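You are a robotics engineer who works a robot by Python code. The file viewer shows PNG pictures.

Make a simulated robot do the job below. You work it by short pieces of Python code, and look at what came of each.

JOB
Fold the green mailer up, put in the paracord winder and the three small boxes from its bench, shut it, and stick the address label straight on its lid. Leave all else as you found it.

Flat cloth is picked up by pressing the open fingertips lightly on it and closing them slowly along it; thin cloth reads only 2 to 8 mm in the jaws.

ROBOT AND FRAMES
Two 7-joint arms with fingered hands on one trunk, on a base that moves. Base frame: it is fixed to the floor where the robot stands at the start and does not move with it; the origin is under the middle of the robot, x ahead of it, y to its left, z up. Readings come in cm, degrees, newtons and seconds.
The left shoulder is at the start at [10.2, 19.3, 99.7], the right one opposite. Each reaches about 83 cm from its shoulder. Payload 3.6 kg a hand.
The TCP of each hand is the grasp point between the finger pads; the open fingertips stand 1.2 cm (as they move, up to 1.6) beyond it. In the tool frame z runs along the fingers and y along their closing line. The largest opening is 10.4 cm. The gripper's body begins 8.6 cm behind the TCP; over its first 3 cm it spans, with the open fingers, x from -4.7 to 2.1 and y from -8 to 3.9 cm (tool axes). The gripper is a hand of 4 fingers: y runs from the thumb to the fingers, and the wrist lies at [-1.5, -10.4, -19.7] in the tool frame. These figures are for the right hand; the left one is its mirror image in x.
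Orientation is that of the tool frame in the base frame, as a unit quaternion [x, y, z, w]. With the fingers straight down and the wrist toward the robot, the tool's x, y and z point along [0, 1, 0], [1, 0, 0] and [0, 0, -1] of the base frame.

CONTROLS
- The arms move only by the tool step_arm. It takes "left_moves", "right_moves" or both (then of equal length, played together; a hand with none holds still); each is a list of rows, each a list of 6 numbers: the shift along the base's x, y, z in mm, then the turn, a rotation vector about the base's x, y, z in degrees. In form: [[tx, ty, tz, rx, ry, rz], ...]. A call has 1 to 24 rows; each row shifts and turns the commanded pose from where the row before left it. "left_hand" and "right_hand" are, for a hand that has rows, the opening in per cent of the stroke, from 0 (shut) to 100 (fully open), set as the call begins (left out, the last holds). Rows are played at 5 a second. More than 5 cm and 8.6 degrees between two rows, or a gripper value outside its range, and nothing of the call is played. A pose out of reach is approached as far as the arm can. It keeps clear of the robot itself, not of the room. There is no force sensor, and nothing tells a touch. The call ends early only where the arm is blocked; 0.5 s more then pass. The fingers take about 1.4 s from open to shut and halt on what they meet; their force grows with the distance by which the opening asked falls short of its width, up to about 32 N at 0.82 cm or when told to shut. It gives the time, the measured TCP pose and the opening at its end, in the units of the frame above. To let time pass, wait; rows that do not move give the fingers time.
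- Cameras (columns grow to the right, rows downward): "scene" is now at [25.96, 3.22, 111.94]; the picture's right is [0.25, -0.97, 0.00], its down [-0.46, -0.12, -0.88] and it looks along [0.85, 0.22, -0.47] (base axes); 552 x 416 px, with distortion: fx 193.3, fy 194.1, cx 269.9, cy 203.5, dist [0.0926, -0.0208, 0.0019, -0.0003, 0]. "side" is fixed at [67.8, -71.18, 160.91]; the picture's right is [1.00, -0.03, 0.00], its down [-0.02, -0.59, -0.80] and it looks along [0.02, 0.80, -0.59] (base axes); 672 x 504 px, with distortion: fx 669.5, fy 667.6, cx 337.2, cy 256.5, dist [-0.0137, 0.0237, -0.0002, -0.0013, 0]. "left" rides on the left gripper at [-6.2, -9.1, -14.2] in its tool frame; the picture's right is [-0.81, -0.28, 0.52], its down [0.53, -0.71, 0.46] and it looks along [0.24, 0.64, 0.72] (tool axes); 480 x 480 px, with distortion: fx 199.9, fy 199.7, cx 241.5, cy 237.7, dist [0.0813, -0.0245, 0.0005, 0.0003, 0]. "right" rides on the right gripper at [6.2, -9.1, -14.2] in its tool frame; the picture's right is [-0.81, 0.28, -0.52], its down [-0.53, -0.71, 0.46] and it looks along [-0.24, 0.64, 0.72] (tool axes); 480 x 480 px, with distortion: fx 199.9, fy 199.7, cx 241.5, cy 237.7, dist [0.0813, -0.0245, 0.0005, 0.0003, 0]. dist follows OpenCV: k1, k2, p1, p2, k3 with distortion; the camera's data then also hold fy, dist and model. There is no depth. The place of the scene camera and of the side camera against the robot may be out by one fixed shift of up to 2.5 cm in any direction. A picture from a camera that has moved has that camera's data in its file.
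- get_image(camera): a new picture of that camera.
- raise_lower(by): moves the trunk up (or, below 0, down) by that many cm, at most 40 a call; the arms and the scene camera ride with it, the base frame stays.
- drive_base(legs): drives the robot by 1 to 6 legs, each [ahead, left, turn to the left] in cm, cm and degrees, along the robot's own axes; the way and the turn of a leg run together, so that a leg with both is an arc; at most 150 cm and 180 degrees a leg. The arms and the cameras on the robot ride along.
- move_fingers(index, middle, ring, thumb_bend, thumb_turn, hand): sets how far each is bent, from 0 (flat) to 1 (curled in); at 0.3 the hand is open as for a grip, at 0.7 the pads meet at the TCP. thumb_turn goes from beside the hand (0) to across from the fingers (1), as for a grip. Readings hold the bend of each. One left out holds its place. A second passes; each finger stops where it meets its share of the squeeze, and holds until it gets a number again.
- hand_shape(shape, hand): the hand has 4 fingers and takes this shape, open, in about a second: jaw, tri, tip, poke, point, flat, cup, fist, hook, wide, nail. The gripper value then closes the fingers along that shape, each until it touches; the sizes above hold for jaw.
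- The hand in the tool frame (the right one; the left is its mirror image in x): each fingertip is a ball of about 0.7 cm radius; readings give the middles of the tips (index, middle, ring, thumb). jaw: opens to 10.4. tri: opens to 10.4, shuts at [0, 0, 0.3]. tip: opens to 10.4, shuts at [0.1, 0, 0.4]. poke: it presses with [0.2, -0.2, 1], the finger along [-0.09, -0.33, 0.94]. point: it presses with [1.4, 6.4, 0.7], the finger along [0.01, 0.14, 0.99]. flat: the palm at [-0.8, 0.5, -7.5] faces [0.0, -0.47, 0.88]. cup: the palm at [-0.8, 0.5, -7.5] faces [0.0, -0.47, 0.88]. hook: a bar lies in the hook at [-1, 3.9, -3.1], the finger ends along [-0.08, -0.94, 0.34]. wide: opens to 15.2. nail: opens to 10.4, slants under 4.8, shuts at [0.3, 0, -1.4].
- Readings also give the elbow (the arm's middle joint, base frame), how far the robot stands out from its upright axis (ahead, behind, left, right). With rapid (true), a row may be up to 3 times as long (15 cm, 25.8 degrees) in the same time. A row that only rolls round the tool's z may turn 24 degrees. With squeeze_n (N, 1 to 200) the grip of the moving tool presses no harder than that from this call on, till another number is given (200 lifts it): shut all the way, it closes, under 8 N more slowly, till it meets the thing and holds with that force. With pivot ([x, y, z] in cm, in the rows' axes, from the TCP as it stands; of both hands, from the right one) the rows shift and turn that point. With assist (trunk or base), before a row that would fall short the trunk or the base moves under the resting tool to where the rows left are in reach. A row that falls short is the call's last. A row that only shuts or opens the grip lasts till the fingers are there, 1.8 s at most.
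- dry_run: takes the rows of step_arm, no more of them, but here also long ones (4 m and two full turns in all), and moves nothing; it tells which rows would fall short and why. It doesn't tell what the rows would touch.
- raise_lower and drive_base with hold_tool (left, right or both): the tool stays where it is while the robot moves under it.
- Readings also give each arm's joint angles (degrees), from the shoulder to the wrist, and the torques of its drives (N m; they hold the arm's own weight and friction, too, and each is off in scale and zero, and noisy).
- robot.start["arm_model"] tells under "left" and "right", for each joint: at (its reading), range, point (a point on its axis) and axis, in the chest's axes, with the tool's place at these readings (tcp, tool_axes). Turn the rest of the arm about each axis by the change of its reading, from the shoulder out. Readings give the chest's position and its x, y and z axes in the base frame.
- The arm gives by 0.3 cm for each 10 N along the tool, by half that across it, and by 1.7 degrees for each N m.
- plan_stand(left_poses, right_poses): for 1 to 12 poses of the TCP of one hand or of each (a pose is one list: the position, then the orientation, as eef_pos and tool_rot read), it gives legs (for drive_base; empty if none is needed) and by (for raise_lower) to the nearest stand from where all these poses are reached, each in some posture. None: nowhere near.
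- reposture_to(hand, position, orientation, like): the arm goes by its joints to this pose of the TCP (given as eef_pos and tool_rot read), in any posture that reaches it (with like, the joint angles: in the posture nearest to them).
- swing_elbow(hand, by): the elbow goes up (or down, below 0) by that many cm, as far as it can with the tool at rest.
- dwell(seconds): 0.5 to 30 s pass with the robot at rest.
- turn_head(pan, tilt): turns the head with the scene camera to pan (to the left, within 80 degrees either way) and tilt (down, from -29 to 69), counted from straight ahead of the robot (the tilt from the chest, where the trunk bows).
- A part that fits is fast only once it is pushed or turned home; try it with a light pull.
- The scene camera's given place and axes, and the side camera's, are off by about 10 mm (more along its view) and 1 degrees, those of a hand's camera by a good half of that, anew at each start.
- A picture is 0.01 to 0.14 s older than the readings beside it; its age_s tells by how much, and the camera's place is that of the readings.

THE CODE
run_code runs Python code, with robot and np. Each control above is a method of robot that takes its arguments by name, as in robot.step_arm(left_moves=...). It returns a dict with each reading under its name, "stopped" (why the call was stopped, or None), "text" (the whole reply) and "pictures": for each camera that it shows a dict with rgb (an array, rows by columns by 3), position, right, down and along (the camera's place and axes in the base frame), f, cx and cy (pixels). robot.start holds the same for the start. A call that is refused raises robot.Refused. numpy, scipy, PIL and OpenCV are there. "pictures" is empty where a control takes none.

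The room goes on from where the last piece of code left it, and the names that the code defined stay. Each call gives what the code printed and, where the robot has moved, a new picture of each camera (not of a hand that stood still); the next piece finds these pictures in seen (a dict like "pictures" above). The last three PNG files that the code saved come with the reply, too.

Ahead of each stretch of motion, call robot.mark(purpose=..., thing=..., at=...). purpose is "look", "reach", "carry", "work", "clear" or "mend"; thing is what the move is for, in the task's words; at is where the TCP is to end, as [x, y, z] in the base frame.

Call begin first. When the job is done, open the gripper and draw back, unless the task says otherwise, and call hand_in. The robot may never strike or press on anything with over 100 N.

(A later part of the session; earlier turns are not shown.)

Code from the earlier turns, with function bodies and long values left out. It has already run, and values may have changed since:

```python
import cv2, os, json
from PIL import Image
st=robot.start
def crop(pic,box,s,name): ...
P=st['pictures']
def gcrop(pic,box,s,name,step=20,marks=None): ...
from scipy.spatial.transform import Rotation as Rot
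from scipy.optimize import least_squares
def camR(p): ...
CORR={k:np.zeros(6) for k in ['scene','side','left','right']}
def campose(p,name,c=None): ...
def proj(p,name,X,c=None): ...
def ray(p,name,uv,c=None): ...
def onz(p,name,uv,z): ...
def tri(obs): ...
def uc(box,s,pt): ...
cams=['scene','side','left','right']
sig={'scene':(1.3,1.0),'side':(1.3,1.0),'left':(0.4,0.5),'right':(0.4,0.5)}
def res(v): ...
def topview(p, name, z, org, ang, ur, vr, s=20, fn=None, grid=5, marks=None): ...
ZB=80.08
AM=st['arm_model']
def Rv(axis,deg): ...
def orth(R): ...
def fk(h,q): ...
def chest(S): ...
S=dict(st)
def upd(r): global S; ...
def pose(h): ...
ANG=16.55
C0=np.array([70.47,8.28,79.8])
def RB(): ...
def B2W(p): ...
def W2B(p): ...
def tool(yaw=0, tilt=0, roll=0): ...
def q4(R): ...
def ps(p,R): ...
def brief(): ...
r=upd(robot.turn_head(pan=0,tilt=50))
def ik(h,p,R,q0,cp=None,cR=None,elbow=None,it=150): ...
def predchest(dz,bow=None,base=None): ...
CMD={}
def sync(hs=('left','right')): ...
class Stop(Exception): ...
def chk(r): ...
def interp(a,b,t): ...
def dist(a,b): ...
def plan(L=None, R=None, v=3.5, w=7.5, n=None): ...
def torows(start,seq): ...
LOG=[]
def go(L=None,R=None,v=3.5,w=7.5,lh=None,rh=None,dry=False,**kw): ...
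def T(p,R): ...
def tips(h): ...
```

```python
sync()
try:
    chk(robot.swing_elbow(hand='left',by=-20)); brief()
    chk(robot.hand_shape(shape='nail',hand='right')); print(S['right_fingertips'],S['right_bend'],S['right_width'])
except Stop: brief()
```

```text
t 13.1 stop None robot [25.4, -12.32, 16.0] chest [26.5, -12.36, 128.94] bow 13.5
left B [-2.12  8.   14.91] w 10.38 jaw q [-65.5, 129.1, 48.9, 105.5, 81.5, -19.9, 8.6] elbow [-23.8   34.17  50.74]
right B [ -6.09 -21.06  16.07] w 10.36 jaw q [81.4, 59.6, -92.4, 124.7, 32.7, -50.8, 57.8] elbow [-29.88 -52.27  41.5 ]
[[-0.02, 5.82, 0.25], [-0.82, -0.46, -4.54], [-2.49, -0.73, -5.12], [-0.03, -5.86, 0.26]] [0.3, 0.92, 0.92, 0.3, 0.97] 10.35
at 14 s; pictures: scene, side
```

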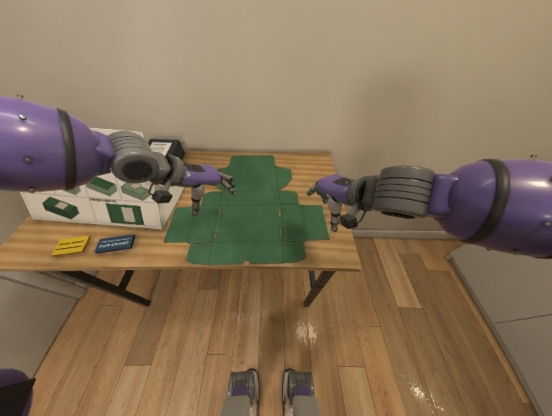

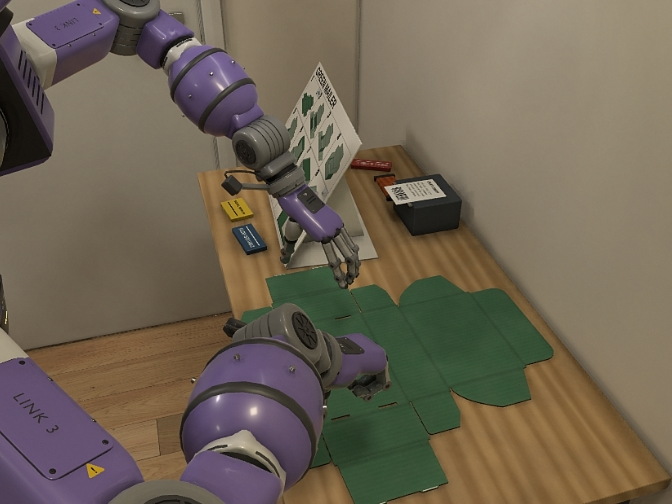

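```python
cp,cR=chest(S)
def jpath(h,q0,q1,n=10):
    cp,cR=chest(S)
    for t in np.linspace(0,1,n+1):
        q=np.array(q0)+(np.array(q1)-q0)*t;p,R,pts,ax=fk(h,q)
        print(round(t,1),W2B(cp+cR@p).round(0),'wr',W2B(cp+cR@pts[5]).round(0),'el',W2B(cp+cR@pts[3]).round(0))
q0=np.array(S['left_joint angles'])
for el in ([-30,30,32],[-28,36,40]):
    q,e,E,Wr=ik('left',B2W([-1,5,9]),tool(-60),[30,40,-45,90,55,-50,-15],elbow=B2W(el));print(q,e,W2B(E))
    jpath('left',q0,q)
```

```text
[ 52.51  42.29 -52.04  92.96  69.74 -55.7  -25.82] 0.0006226870973054185 [-28.82  31.03  30.49]
0.0 [-2.  8. 15.] wr [-8. 17. 35.] el [-24.  35.  51.]
0.1 [-0. 20. 17.] wr [-8. 25. 38.] el [-29.  38.  53.]
0.2 [-1. 29. 19.] wr [-10.  31.  39.] el [-33.  40.  54.]
0.3 [-3. 37. 19.] wr [-13.  37.  39.] el [-38.  42.  52.]
0.4 [-6. 40. 17.] wr [-15.  40.  38.] el [-41.  43.  49.]
0.5 [-8. 40. 14.] wr [-17.  41.  35.] el [-44.  43.  45.]
0.6 [-9. 37. 10.] wr [-17.  39.  31.] el [-44.  42.  41.]
0.7 [-8. 31.  7.] wr [-15.  36.  28.] el [-42.  41.  36.]
0.8 [-6. 23.  6.] wr [-12.  30.  26.] el [-39.  38.  33.]
0.9 [-3. 14.  7.] wr [-8. 23. 27.] el [-34.  35.  31.]
1.0 [-1.  5.  9.] wr [-5. 15. 29.] el [-29.  31.  30.]
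[ 73.48  48.39 -83.5   92.97  80.92 -39.15 -19.95] 0.004783336206318189 [-25.64  33.1   37.3 ]
0.0 [-2.  8. 15.] wr [-8. 17. 35.] el [-24.  35.  51.]
0.1 [-0. 20. 17.] wr [-8. 25. 38.] el [-29.  38.  54.]
0.2 [-1. 30. 19.] wr [-10.  32.  39.] el [-33.  40.  55.]
0.3 [-4. 37. 19.] wr [-13.  37.  39.] el [-38.  42.  54.]
0.4 [-7. 40. 17.] wr [-16.  40.  37.] el [-41.  43.  51.]
0.5 [-8. 38. 13.] wr [-17.  41.  33.] el [-43.  43.  47.]
0.6 [-8. 34. 10.] wr [-17.  39.  30.] el [-42.  42.  42.]
0.7 [-7. 27.  7.] wr [-14.  34.  27.] el [-40.  41.  39.]
0.8 [-5. 19.  6.] wr [-11.  28.  26.] el [-36.  39.  36.]
0.9 [-3. 11.  7.] wr [-8. 22. 26.] el [-31.  36.  36.]
1.0 [-1.  5.  9.] wr [-5. 15. 29.] el [-26.  33.  37.]
at 14 s; pictures: none, as the robot has not moved
```

```python
robot.mark(purpose='reach',thing='green mailer',at=B2W([-1,5,9]).tolist())
try:
    chk(robot.reposture_to(hand='left',position=B2W([-1,5,9]).tolist(),orientation=q4(tool(-60)),like=[52.5,42.3,-52,93,69.7,-55.7,-25.8])); brief()
except Stop: brief()
except robot.Refused as e: print('refused',e)
sync()
```

```text
t 18.1 stop None robot [25.4, -12.32, 16.0] chest [26.54, -12.34, 128.9] bow 13.6
left B [-1.04  5.02  8.88] w 10.38 jaw q [51.3, 41.4, -49.9, 93.1, 68.4, -57.1, -25.9] elbow [-29.09  30.74  29.77]
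right B [ -6.11 -21.06  16.05] w 10.39 nail q [81.2, 59.7, -92.1, 124.9, 32.7, -50.9, 57.7] elbow [-30.07 -52.27  41.61]
at 18 s; pictures: scene, left, side
```

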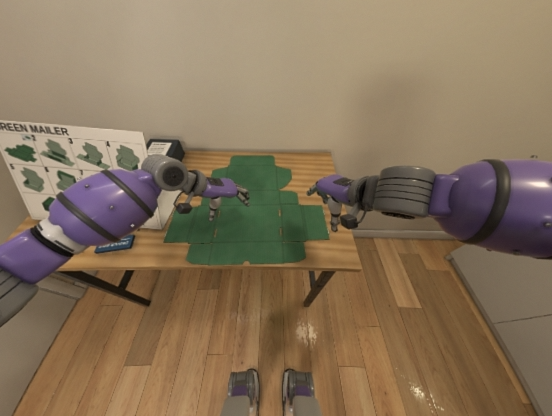

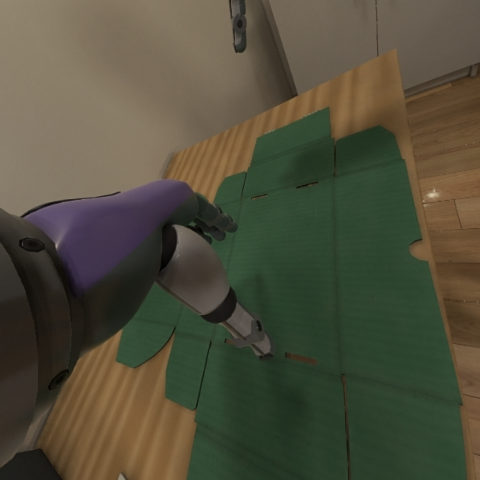

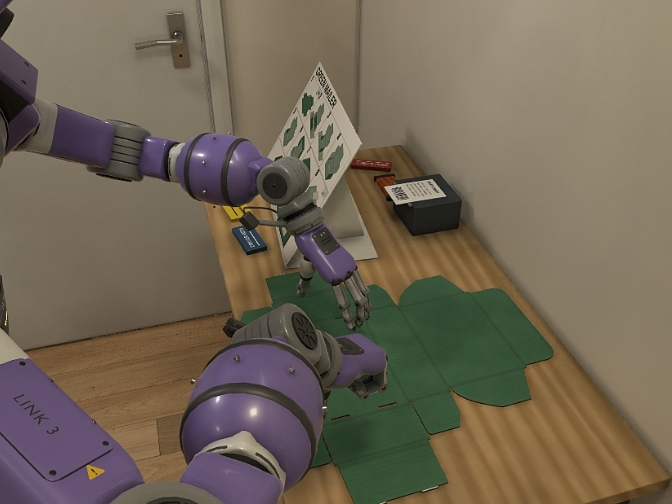

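```python
HIST=[]
def snap(*cs):
    global CUR
    CUR={}
    for c in (cs or ('scene','side','left','right')):
        r=robot.get_image(camera=c);CUR[c]=r['pictures'][c]
    HIST.append((dict(S),CUR));return CUR
snap()
ims=[topview(CUR[c],c,ZB,C0,ANG,(-20,38),(-30,30),12) for c in ['left','right','scene','side']]
def tile(ims,fn,cols=2):
    w=max(i.width for i in ims);h=max(i.height for i in ims);rows=(len(ims)+cols-1)//cols
    o=Image.new('RGB',(w*cols,h*rows))
    for k,i in enumerate(ims): o.paste(i,((k%cols)*w,(k//cols)*h))
    o.save(fn)
tile(ims,'a.png')
```

```text
at 18 s; pictures: a.png
```

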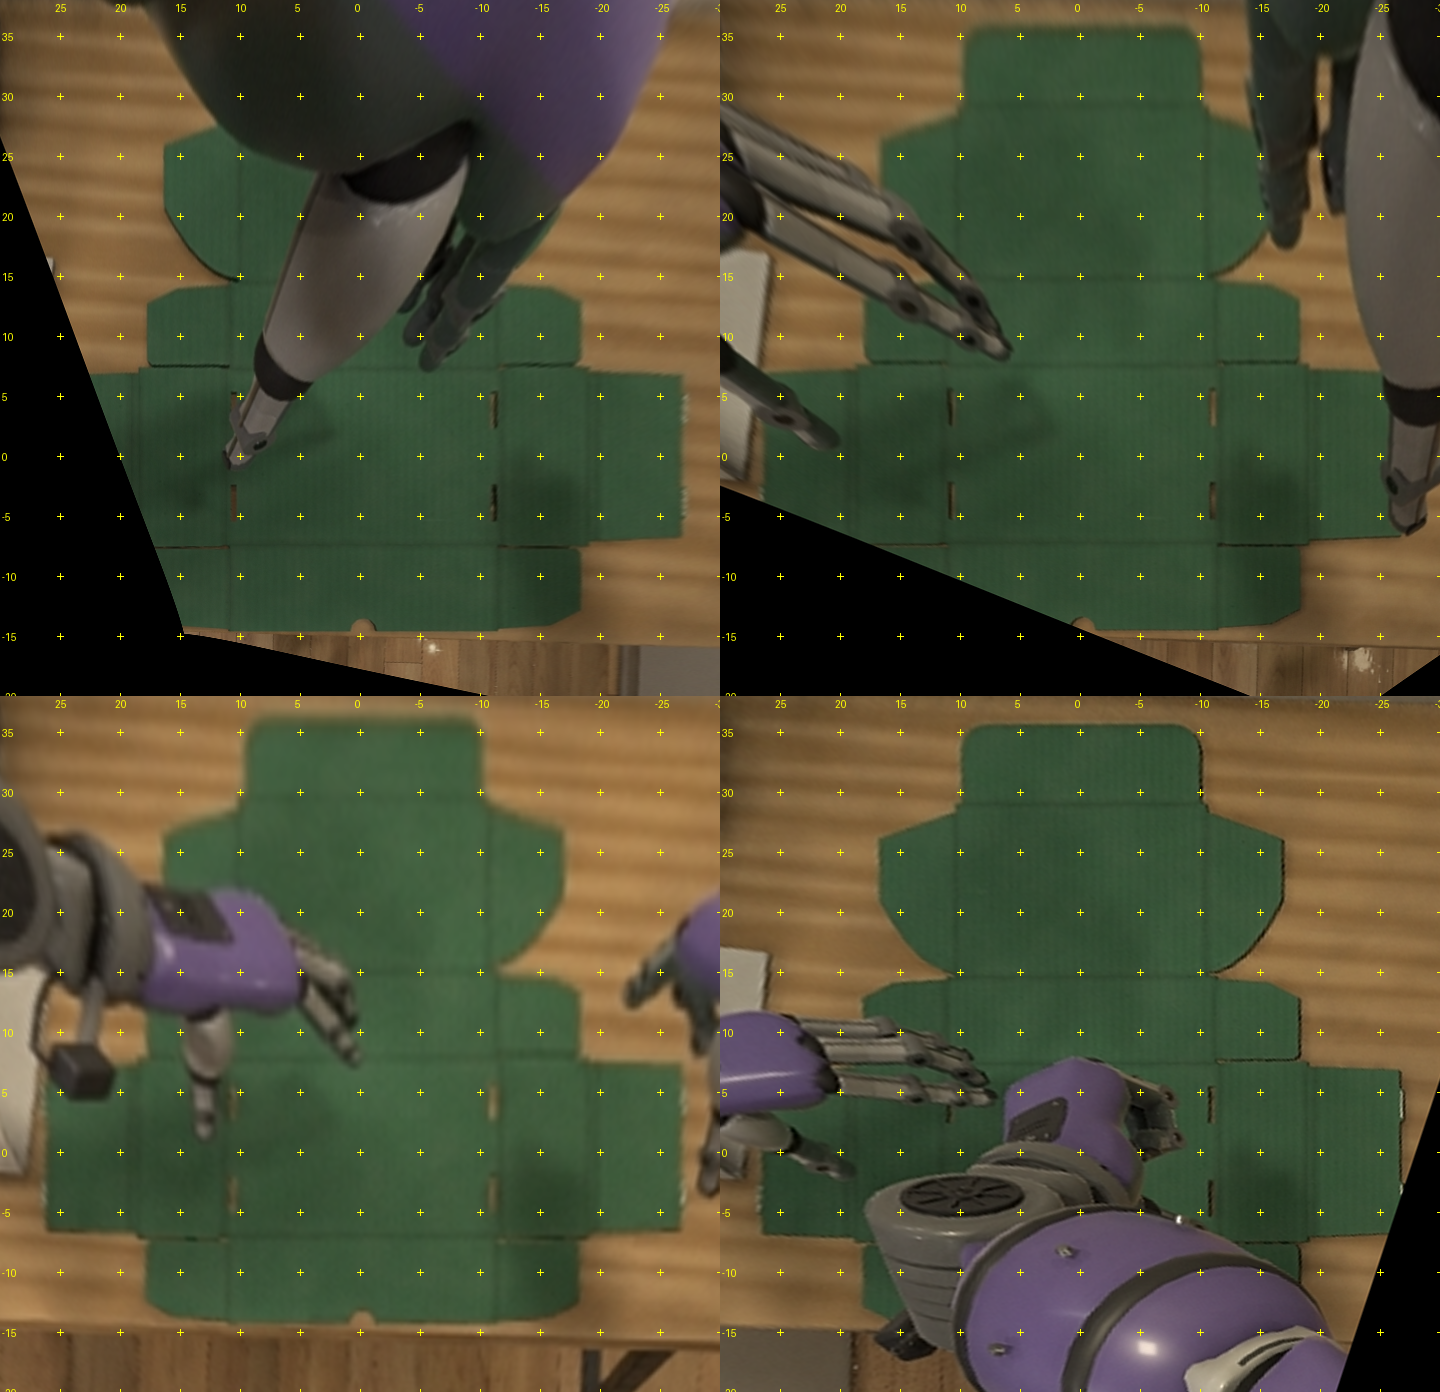

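```python
robot.mark(purpose='reach',thing='green mailer',at=B2W([1.5,5.8,1.1]).tolist())
RL=tool(-70);RRf=tool(35,20)
Lp=[T([1.5,5.8,3],RL),T([1.5,5.8,1.1],RL)]
Rp=[T([-19,-19,8],RRf),T([-20,-18.5,7],RRf)]
go(L=Lp,R=Rp,v=[3.5,0.7],dry=True)
try:
    go(L=Lp,R=Rp,v=[3.5,0.7],lh=50,rh=44);brief()
except Stop: brief()
print(S['left_fingertips'],S['left_bend'],S['left_joint torques']);print(S['right_fingertips'],S['right_bend']);print(tips('left'))
```

```text
dry 8 every row is in reach
left fingertips at the last pose, as now bent (base frame): [[73.2, 9.2, 80.7], [74.7, 10.1, 80.6], [76.1, 11.1, 81.0], [66.8, 19.0, 80.8]]
right fingertips at the last pose, as now bent (base frame): [[60.0, -10.8, 88.6], [56.0, -17.2, 91.1], [56.9, -18.6, 91.8], [53.1, -19.5, 84.6]]
t 20.2 stop None robot [25.39, -12.32, 16.0] chest [26.43, -12.32, 128.76] bow 13.6
left B [1.6  5.55 1.63] w 5.05 jaw q [53.2, 31.5, -50.5, 67.7, 80.2, -56.1, -56.9] elbow [-26.94  26.23  28.19]
right B [-20.15 -18.48   7.1 ] w 4.53 nail q [42.7, 66.5, -91.5, 131.6, -35.3, -39.1, 85.3] elbow [-39.54 -54.    35.2 ]
[[-0.66, 3.26, 0.38], [1.11, 3.2, 0.42], [2.67, 3.43, -0.01], [-0.02, -3.4, 0.18]] [0.51, 0.51, 0.5, 0.5, 1.0] [12.82, 3.61, 2.65, 3.54, -0.11, 0.28, -0.22]
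[[0.07, 3.05, -1.39], [-0.94, -0.37, -4.77], [-2.52, -0.72, -5.52], [0.02, -3.0, -1.49]] [0.62, 0.93, 0.95, 0.4, 1.0]
[[2.07 2.26 1.27]
 [3.71 2.91 1.22]
 [5.26 3.22 1.65]
 [0.44 8.75 1.43]]
at 20 s; pictures: scene, right, left, side
```

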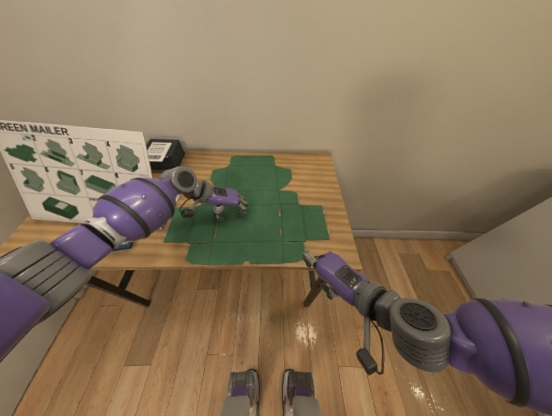

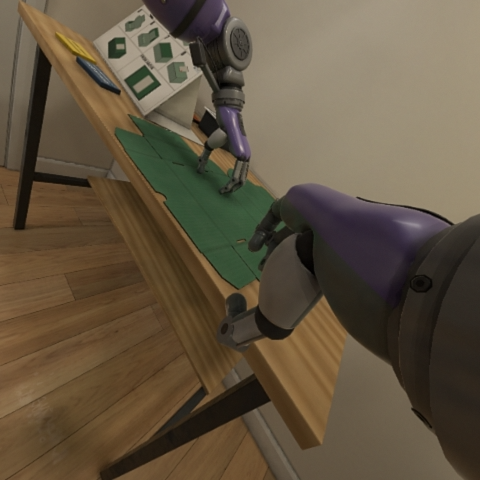

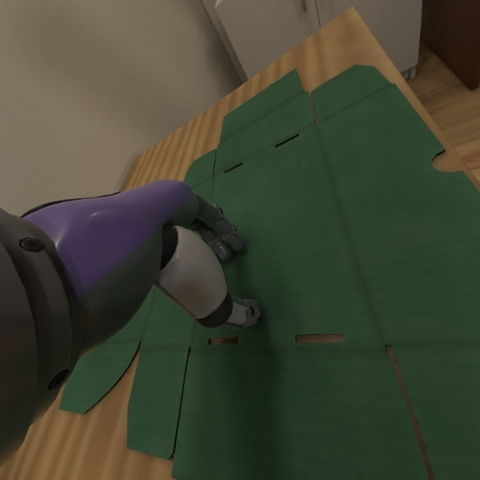

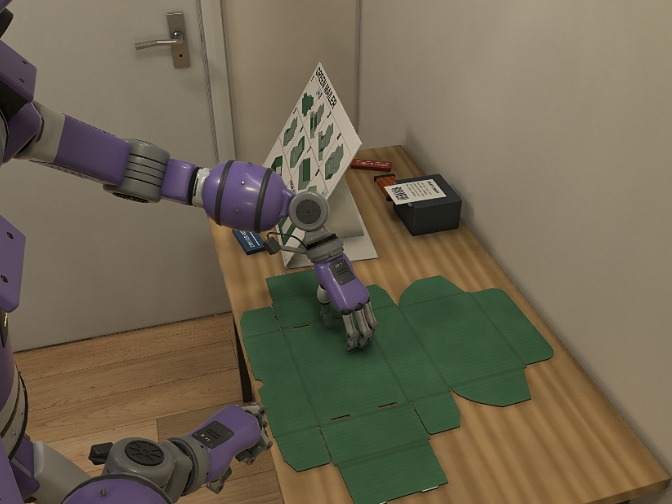

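```python
C0[2]=80.05;ZB=80.3
snap()
gcrop(CUR['right'],(195,170,345,370),6,'a.png')
gcrop(CUR['side'],(150,380,300,504),8,'b.png')
gcrop(CUR['right'],(170,90,290,220),8,'c.png')
```

```text
at 20 s; pictures: a.png, b.png, c.png
```

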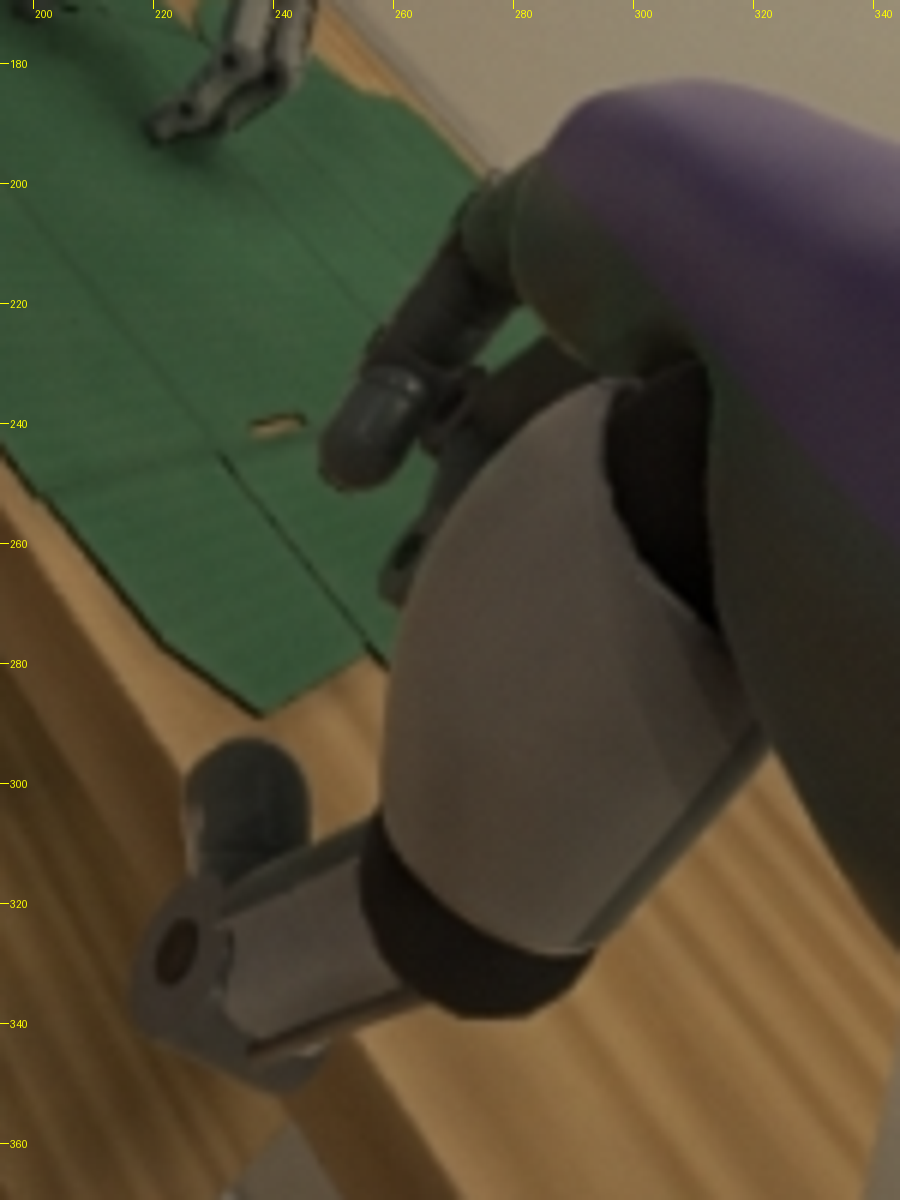

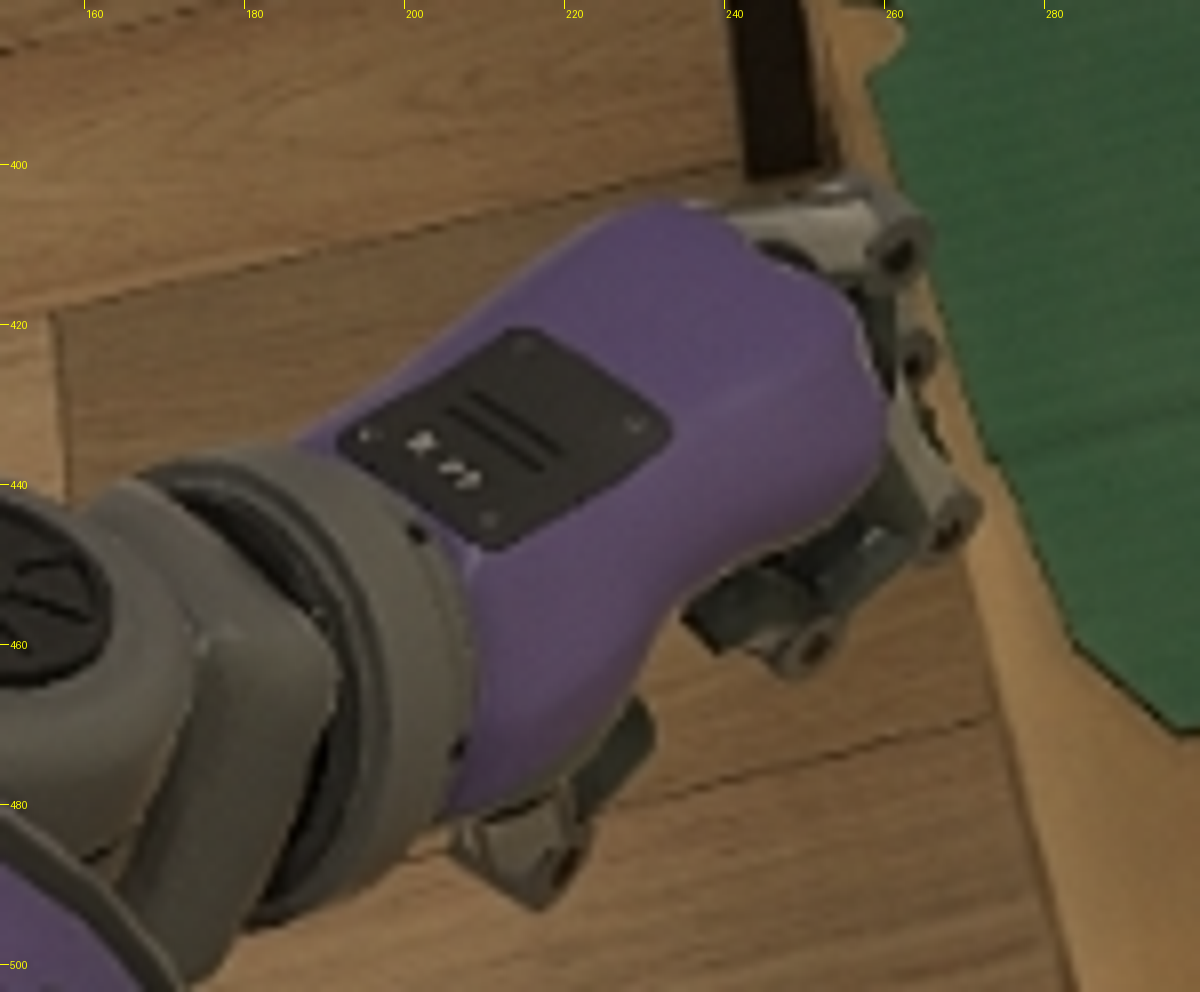

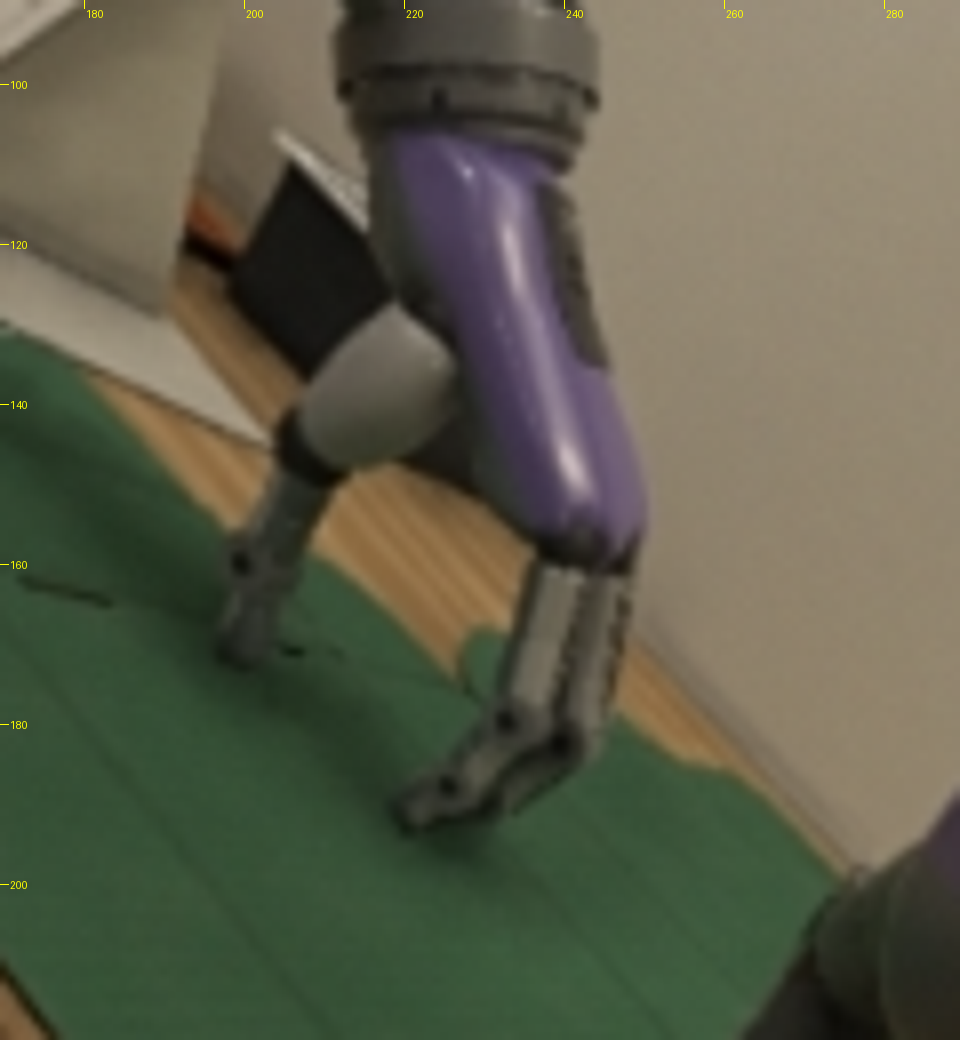

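```python
def intool(pic,h,uv,x,PS=None):
    p,R=PS or pose(h);t,d=ray(pic,h,uv);t=R.T@(t-p);d=d@R
    return t+d*((x-t[0])/d[:,0])[:,None]
b=(195,170)
print('IP',intool(CUR['right'],'right',[uc(b,6,(177,950))],0.9))
print('tip',intool(CUR['right'],'right',[uc(b,6,(248,795)),uc(b,6,(358,445))],0.03))
print('MP',intool(CUR['right'],'right',[uc(b,6,(470,900)),uc(b,6,(660,470))],0.0))
p,R=pose('right');print(proj(CUR['right'],'right',p+np.array(S['right_fingertips'])@R.T),uc(b,6,(248,795)),uc(b,6,(358,445)))
PS=(np.array(st['right_eef_pos']),Rot.from_quat(st['right_tool_rot']).as_matrix())
print('IP open',intool(P['right'],'right',[uc((180,170),6,(227,962))],0.9,PS),intool(P['right'],'right',[uc((180,170),6,(190,1100))],0.0,PS))
# left hand joints seen by the right camera (index side)
pl,Rl=pose('left');t,d=ray(CUR['right'],'right',[uc((170,90),8,x) for x in [(447,787),(507,720),(585,540),(240,562),(240,645),(418,810)]]);t=Rl.T@(t-pl);d=d@Rl
for x,dd in zip([-1.4,-1.5,-1.5,-0.9,0,-0.66],d): print(t+dd*(x-t[0])/dd[0])
# side view joints of right index
t,d=ray(CUR['side'],'side',[uc((150,380),8,x) for x in [(898,250),(920,352),(565,862),(945,530),(817,645)]]);t=R.T@(t-p);d=d@R
for x,dd in zip([-0.3,-0.6,-0.9,-3.9,-3.5],d): print(t+dd*(x-t[0])/dd[0])
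```

```text
IP [[ 0.9  -5.16 -2.46]]
tip [[ 0.03 -2.73 -1.07]
 [ 0.03  3.24 -1.03]]
MP [[ 0.   -4.81 -5.9 ]
 [ 0.   -0.94 -7.67]]
[[255.59 243.27]
 [283.56 265.81]
 [308.01 277.95]
 [237.83 304.24]] [235.83 302.  ] [254.17 243.67]
IP open [[ 0.9  -5.07 -1.09]] [[ 0.   -6.02  0.81]]
[-1.4   3.94 -1.08]
[-1.5   4.25 -3.59]
[-1.5   3.29 -8.3 ]
[-0.9  -4.14 -1.82]
[ 0.   -3.37  0.29]
[-0.66  3.48  0.25]
[-0.3   5.73 -3.74]
[-0.6   4.91 -1.54]
[-0.9  -4.84 -1.57]
[-3.9   2.4  -3.52]
[-3.5  -0.21 -4.  ]
at 20 s; pictures: none, as the robot has not moved
```

```python
TC0=C0.copy();TANG=ANG
def T2W(p): return TC0+np.array(p,float)@Rv([0,0,1],TANG).T
def W2T(p): return (np.array(p,float)-TC0)@Rv([0,0,1],TANG)
robot.mark(purpose='work',thing='green mailer',at=B2W([-1.5,-2.2,1.0]).tolist())
try:
    go(L=[T([-1.5,-2.2,1.0],RL)],v=1.5);brief()
except Stop: brief()
snap()
ims=[topview(CUR[c],c,ZB,C0+RB()@np.array([-3,-8,0]),ANG,(-20,38),(-30,30),12) for c in ['left','right','scene','side']]
tile(ims,'a.png')
```

```text
t 21.9 stop None robot [25.4, -12.32, 16.0] chest [26.49, -12.19, 128.81] bow 13.7
left B [-1.32 -2.23  1.34] w 4.86 jaw q [52.0, 28.1, -56.2, 77.7, 69.3, -52.7, -40.3] elbow [-26.71  24.59  26.44]
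right B [-20.04 -18.43   6.72] w 4.53 nail q [42.9, 66.7, -91.5, 131.9, -35.0, -39.1, 85.1] elbow [-39.13 -54.    34.72]
at 22 s; pictures: scene, left, side, a.png
```

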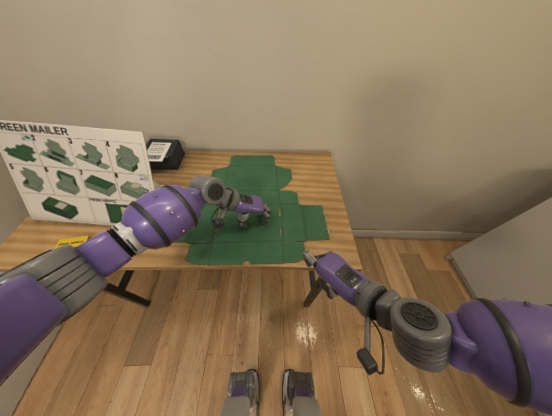

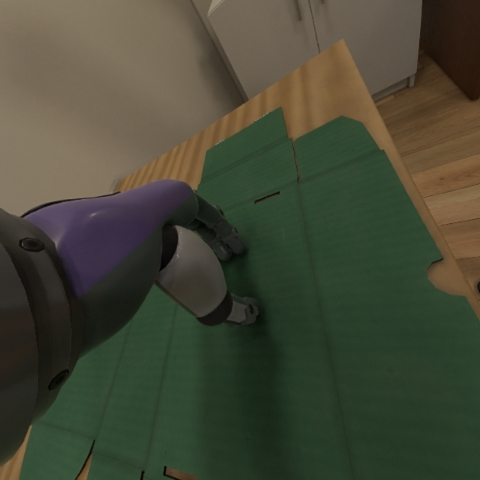

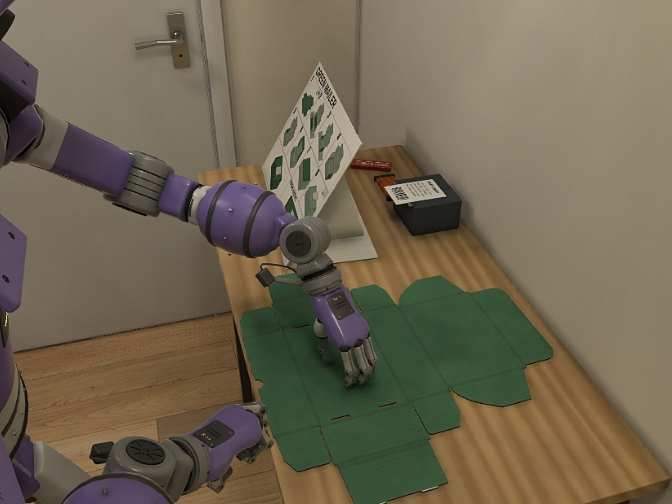

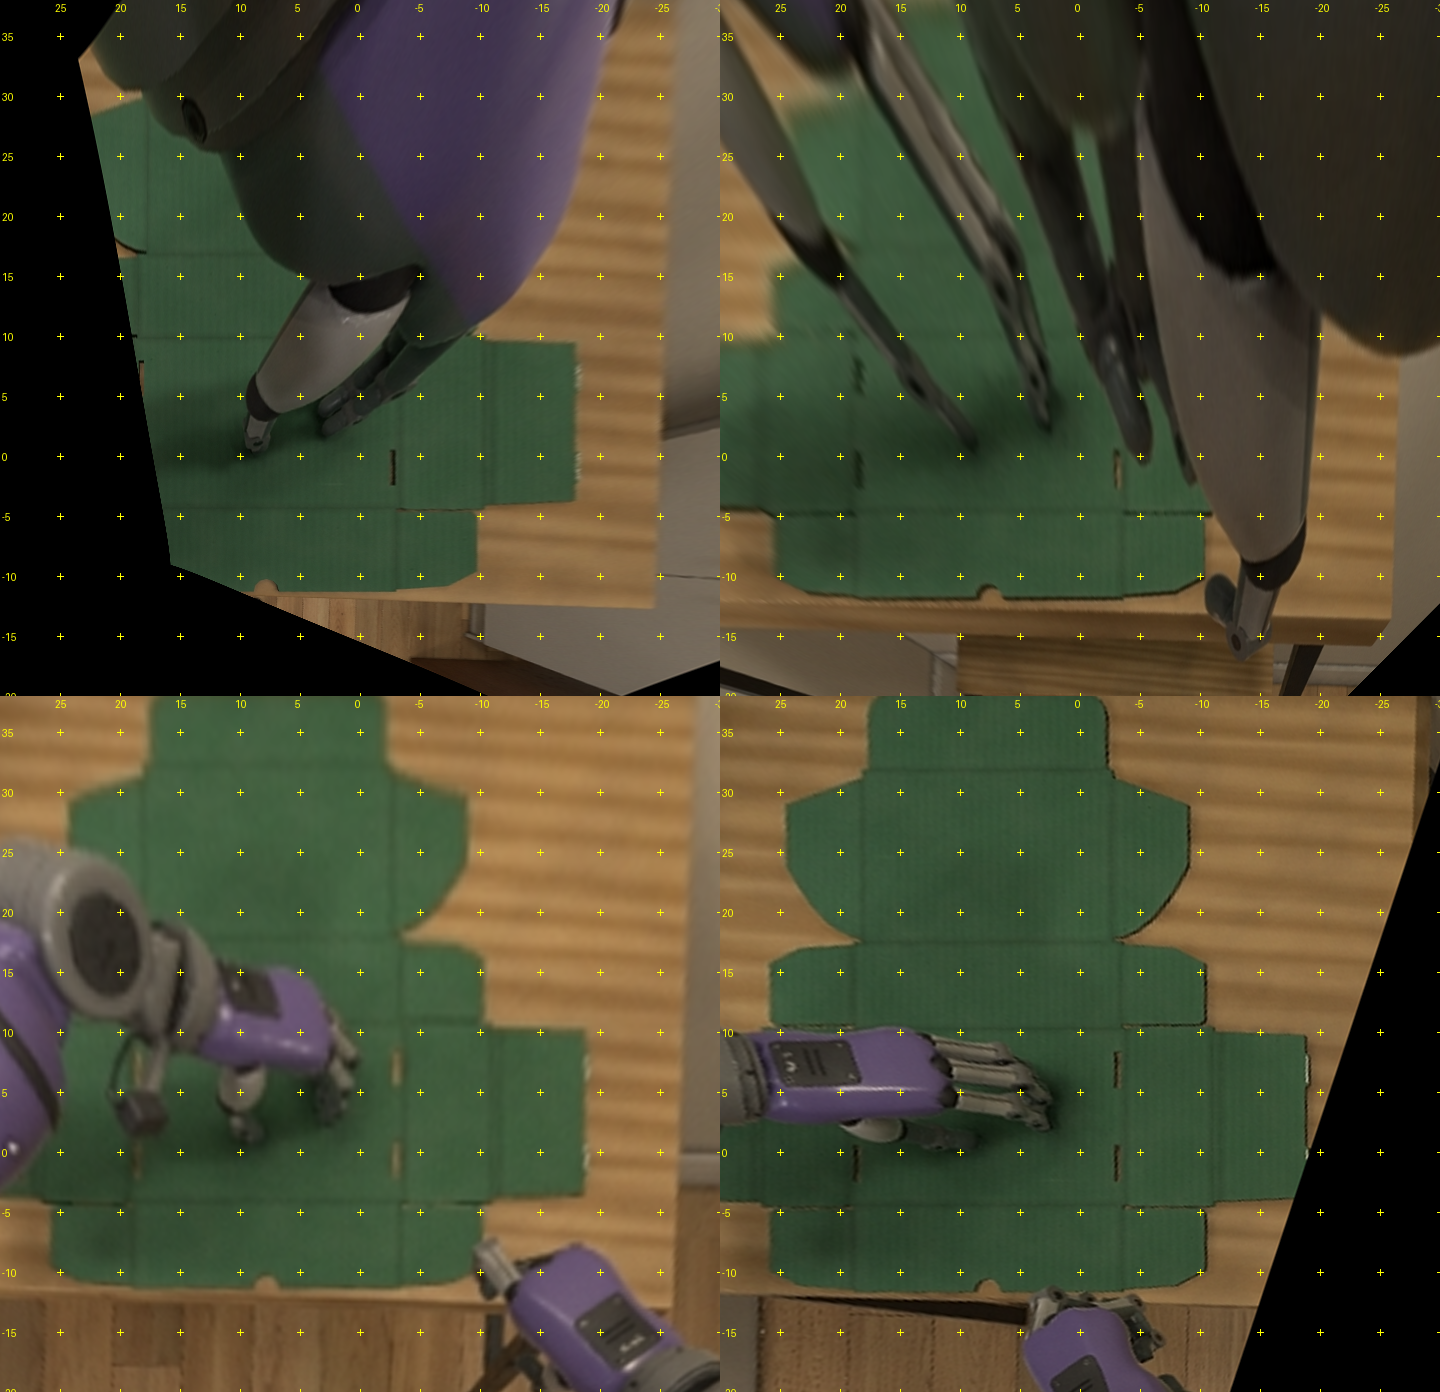

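```python
from scipy.ndimage import map_coordinates
half=[[(-14.6,1.5),(-14.6,11)],[(-14.4,11.6),(-14.05,15.7)],[(-12.6,18.2),(-8.1,18.2)],[(-7.05,19.8),(-6.8,26.3)],[(6.8,26.3),(7.05,19.8)],[(-2,26.55),(2,26.55)],[(8.1,18.2),(12.6,18.2)],[(14.1,15.7),(14.3,13.5)],[(21.3,16.8),(25.9,16.8)],[(26.2,16.5),(28.1,11.2)],[(29.5,10),(33.5,10)],[(35.6,8),(35.6,0)]]
SM=[];NM=[]
for a,b in half:
    a=np.array(a,float);b=np.array(b,float);d=(b-a)/np.linalg.norm(b-a);n=np.array([-d[1],d[0]])
    for t in np.arange(0.2,np.linalg.norm(b-a),0.7):
        for sg in (1,-1): SM.append((a+d*t)*[1,sg]);NM.append(n*[1,sg])
SM=np.array(SM);NM=np.array(NM)
# orient normals outward
outl=np.array([(-14.6,0),(-14.6,11.15),(-14.05,15.9),(-12.85,18.2),(-7.4,18.2),(-7.05,19.5),(-6.8,26.55),(6.8,26.55),(7.05,19.5),(7.4,18.2),(12.85,18.2),(14.05,15.9),(14.65,10.7),(17.3,14.4),(21,16.8),(26.1,16.8),(28.3,10.6),(29,10),(34,10),(35.6,8.3),(35.6,0)],np.float32)
poly=np.r_[outl,outl[::-1]*np.float32([1,-1])]
for i in range(len(SM)):
    if cv2.pointPolygonTest(poly,tuple(map(float,SM[i]+0.5*NM[i])),False)>0: NM[i]*=-1
views=[(c,P[c]) for c in P]+[(c,h[1][c]) for h in HIST for c in h[1] if c!='side']
def bpts(par,pts):
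    return np.c_[par[:2]+(pts*par[4])@Rv([0,0,1],par[3])[:2,:2].T,np.full(len(pts),par[2])]
par=np.array([70.47,8.28,80.1,16.55,1.0]);cs={c:CORR[c].copy() for c in cams}
for it in range(3):
    meas=[]
    for c,pic in views:
        g=pic['rgb'][...,1].astype(float)-pic['rgb'][...,0];H,Wd=g.shape
        a=proj(pic,c,bpts(par,SM),cs[c]);tg=proj(pic,c,bpts(par,SM+0.1*NM[:,::-1]*[1,-1]),cs[c])-a;b=proj(pic,c,bpts(par,SM+0.1*NM),cs[c])-a
        t,R=campose(pic,c,cs[c]);Y=(bpts(par,SM)-t)@R
        n=tg[:,::-1]*[1,-1];n/=np.linalg.norm(n,axis=1)[:,None];n*=np.sign((n*b).sum(1))[:,None]
        ss=np.arange(-6,6.01,0.25);ii=[];uu=[]
        for i in range(len(SM)):
            if Y[i,2]<=0 or np.hypot(*Y[i,:2])>1.6*Y[i,2] or not(7<a[i,0]<Wd-8 and 7<a[i,1]<H-8): continue
            pr=map_coordinates(g,(a[i]+ss[:,None]*n[i])[:,::-1].T,order=1)
            gi,go_=pr[:6].mean(),pr[-6:].mean()
            if gi<15 or go_>-18: continue
            k=np.argmax(pr<(gi*0.55+go_*0.45))
            if k<2: continue
            f=(pr[k-1]-(gi*0.55+go_*0.45))/(pr[k-1]-pr[k]);ii.append(i);uu.append(a[i]+(ss[k-1]+0.25*f)*n[i])
        meas.append((c,pic,np.array(ii),np.array(uu),n[ii]))
    def res(v):
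        r=[];cc={c:v[5+6*i:11+6*i] for i,c in enumerate(cams)}
        for c,pic,ii,uu,n in meas:
            if len(ii): r+=list(((proj(pic,c,bpts(v[:5],SM[ii]),cc[c])-uu)*n).sum(1)/1.2)
        for c in cams: r+=list(cc[c][:3]/sig[c][0])+list(cc[c][3:]/sig[c][1])
        return np.array(r)
    s=least_squares(res,np.r_[par,np.concatenate([cs[c] for c in cams])],loss='soft_l1',f_scale=0.6)
    par=s.x[:5];cs={c:s.x[5+6*i:11+6*i] for i,c in enumerate(cams)}
    print(par,round(par[4],4),np.std(s.fun),[len(m[2]) for m in meas])
print(cs,np.sqrt(np.diag(np.linalg.inv(s.jac.T@s.jac)))[:5])
```

```text
[70.54  8.28 79.78 16.79  1.  ] 1.0011 0.33149233436945696 [124, 136, 154, 160, 163, 98, 95, 159, 64, 71, 146, 38, 68]
[70.49  8.25 79.77 16.84  1.  ] 1.0019 0.40682562661924443 [128, 136, 157, 160, 157, 108, 95, 146, 79, 73, 141, 55, 69]
[70.49  8.25 79.77 16.84  1.  ] 1.0019 0.4106205970989419 [129, 136, 156, 160, 153, 107, 95, 146, 81, 74, 139, 55, 68]
{'scene': array([-0.24, -0.49, -1.27, -1.06, -0.13, -0.18]), 'side': array([-0.17,  0.03, -0.33, -0.04,  0.03,  0.03]), 'left': array([ 0.2 ,  0.29,  0.02, -0.61, -0.32, -0.15]), 'right': array([-0.07,  0.26,  0.07,  0.08,  0.34, -0.67])} [0.06 0.06 0.14 0.09 0.  ]
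at 22 s; pictures: none, as the robot has not moved
```

```python
for c in cams: CORR[c]=cs[c].copy()
C0=np.array([70.49,8.25,79.75]);ANG=16.82;ZB=80.0;TC0=C0.copy();TANG=ANG
print(W2B(pose('left')[0]),W2B(CMD['left'][0]))
def at(pt,R,off): return (B2W(pt)-R@np.array(off),R)
NT=[0,-2.4,-0.53]
RL=tool(-70);RRf=tool(20,8)
robot.mark(purpose='reach',thing='green mailer front wall',at=at([-15.1,-9.3,0],RRf,NT)[0].tolist())
Lp=[T([0,1,2.6],RL),T([1.8,6,2.4],RL),T([1.8,6.3,1.25],RL)]
Rp=[at([-18,-15,4],tool(28,14),NT),at([-15.6,-10,1.8],RRf,NT),at([-15.1,-9.3,1.0],RRf,NT)]
try:
    go(L=Lp,R=Rp,v=[3,3,0.8]);brief()
except Stop: brief()
snap()
print(tips('right'))
tile([topview(CUR[c],c,ZB-0.1,C0,ANG,(-20,-8),(-18,0),40,grid=1) for c in ['left','right','scene','side']],'a.png')
```

```text
[-1.34 -2.19  1.64] [-1.52 -2.16  1.3 ]
t 23.7 stop None robot [25.39, -12.32, 15.9] chest [26.37, -12.34, 128.89] bow 13.6
left B [1.95 6.12 1.72] w 5.21 jaw q [53.6, 31.7, -50.7, 66.7, 81.1, -56.0, -57.6] elbow [-26.44  26.86  28.24]
right B [-12.72  -8.32   0.8 ] w 4.53 nail q [51.1, 34.0, -90.6, 111.2, -7.1, -62.5, 76.6] elbow [-30.53 -41.65  26.58]
[[-10.1   -7.28   2.61]
 [-13.4   -9.54   5.43]
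 [-13.25 -11.2    6.17]
 [-15.81  -9.44   1.82]]
at 24 s; pictures: scene, right, left, side, a.png
```

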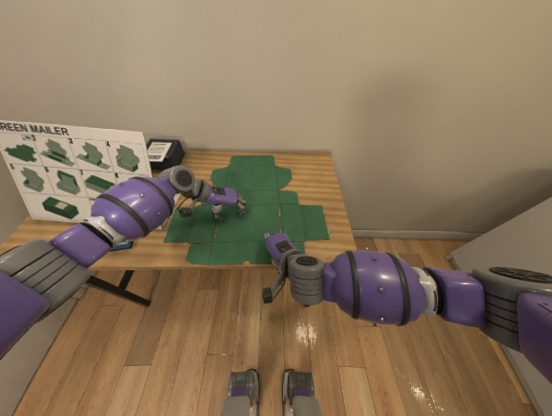

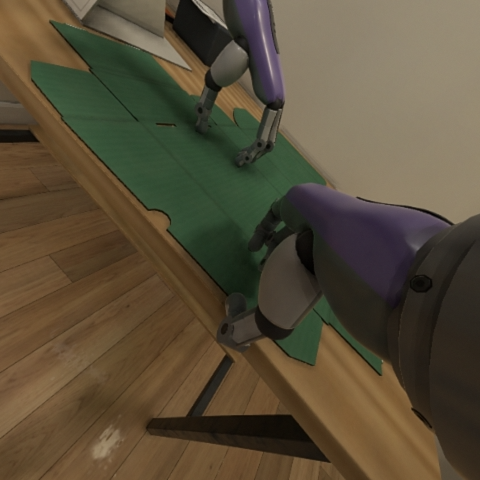

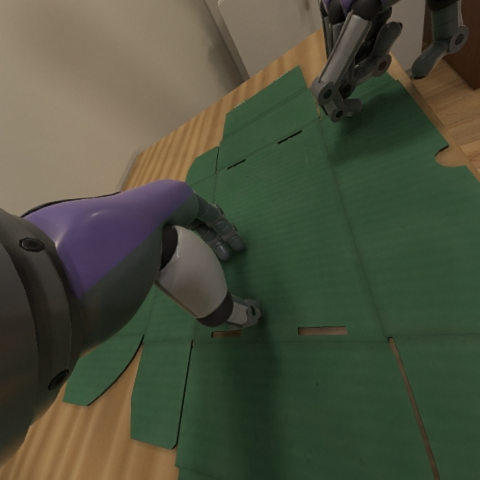

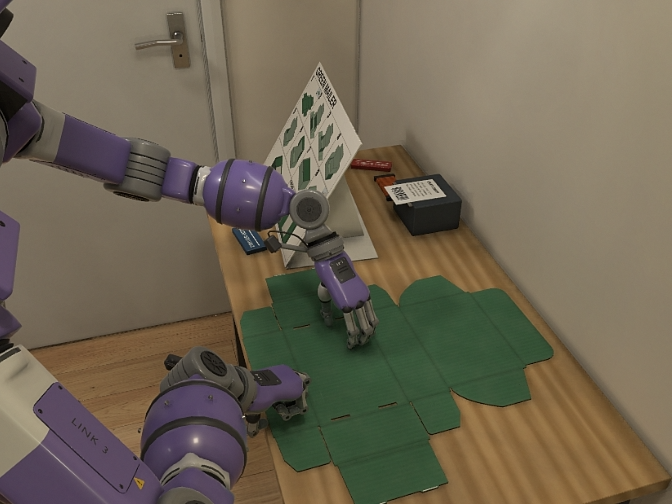

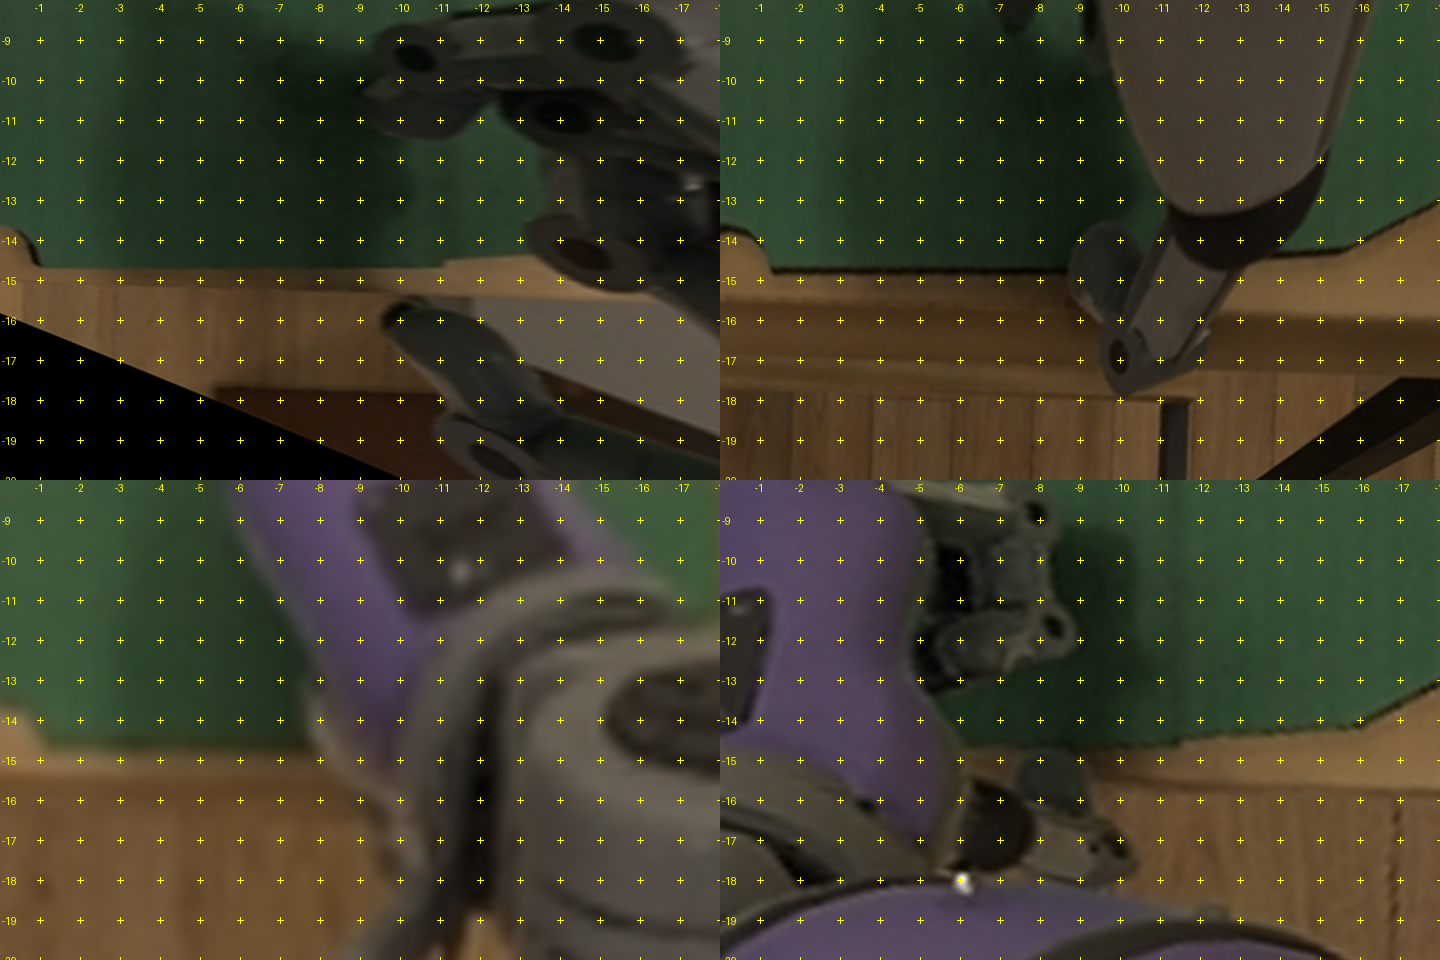

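```python
def tw(h,pt): p,R=pose(h);return p+np.array(pt)@R.T
mk=np.r_[tw('right',[NT,[0.02,-3,-1.49],[0.6,-2.4,-0.53],[-0.6,-2.4,-0.53]]),B2W([[-14.65,-9.3,0.25],[-15.45,-9.3,0]])]
gcrop(CUR['left'],(380,10,480,130),9,'a.png',marks=proj(CUR['left'],'left',mk))
gcrop(CUR['right'],(200,270,280,360),11,'b.png',marks=proj(CUR['right'],'right',mk))
print(W2B(mk))
```

```text
[[-15.02  -9.17   0.99]
 [-15.71  -9.4    1.85]
 [-15.23  -8.61   0.99]
 [-14.82  -9.73   0.99]
 [-14.65  -9.3    0.25]
 [-15.45  -9.3    0.  ]]
at 24 s; pictures: a.png, b.png
```

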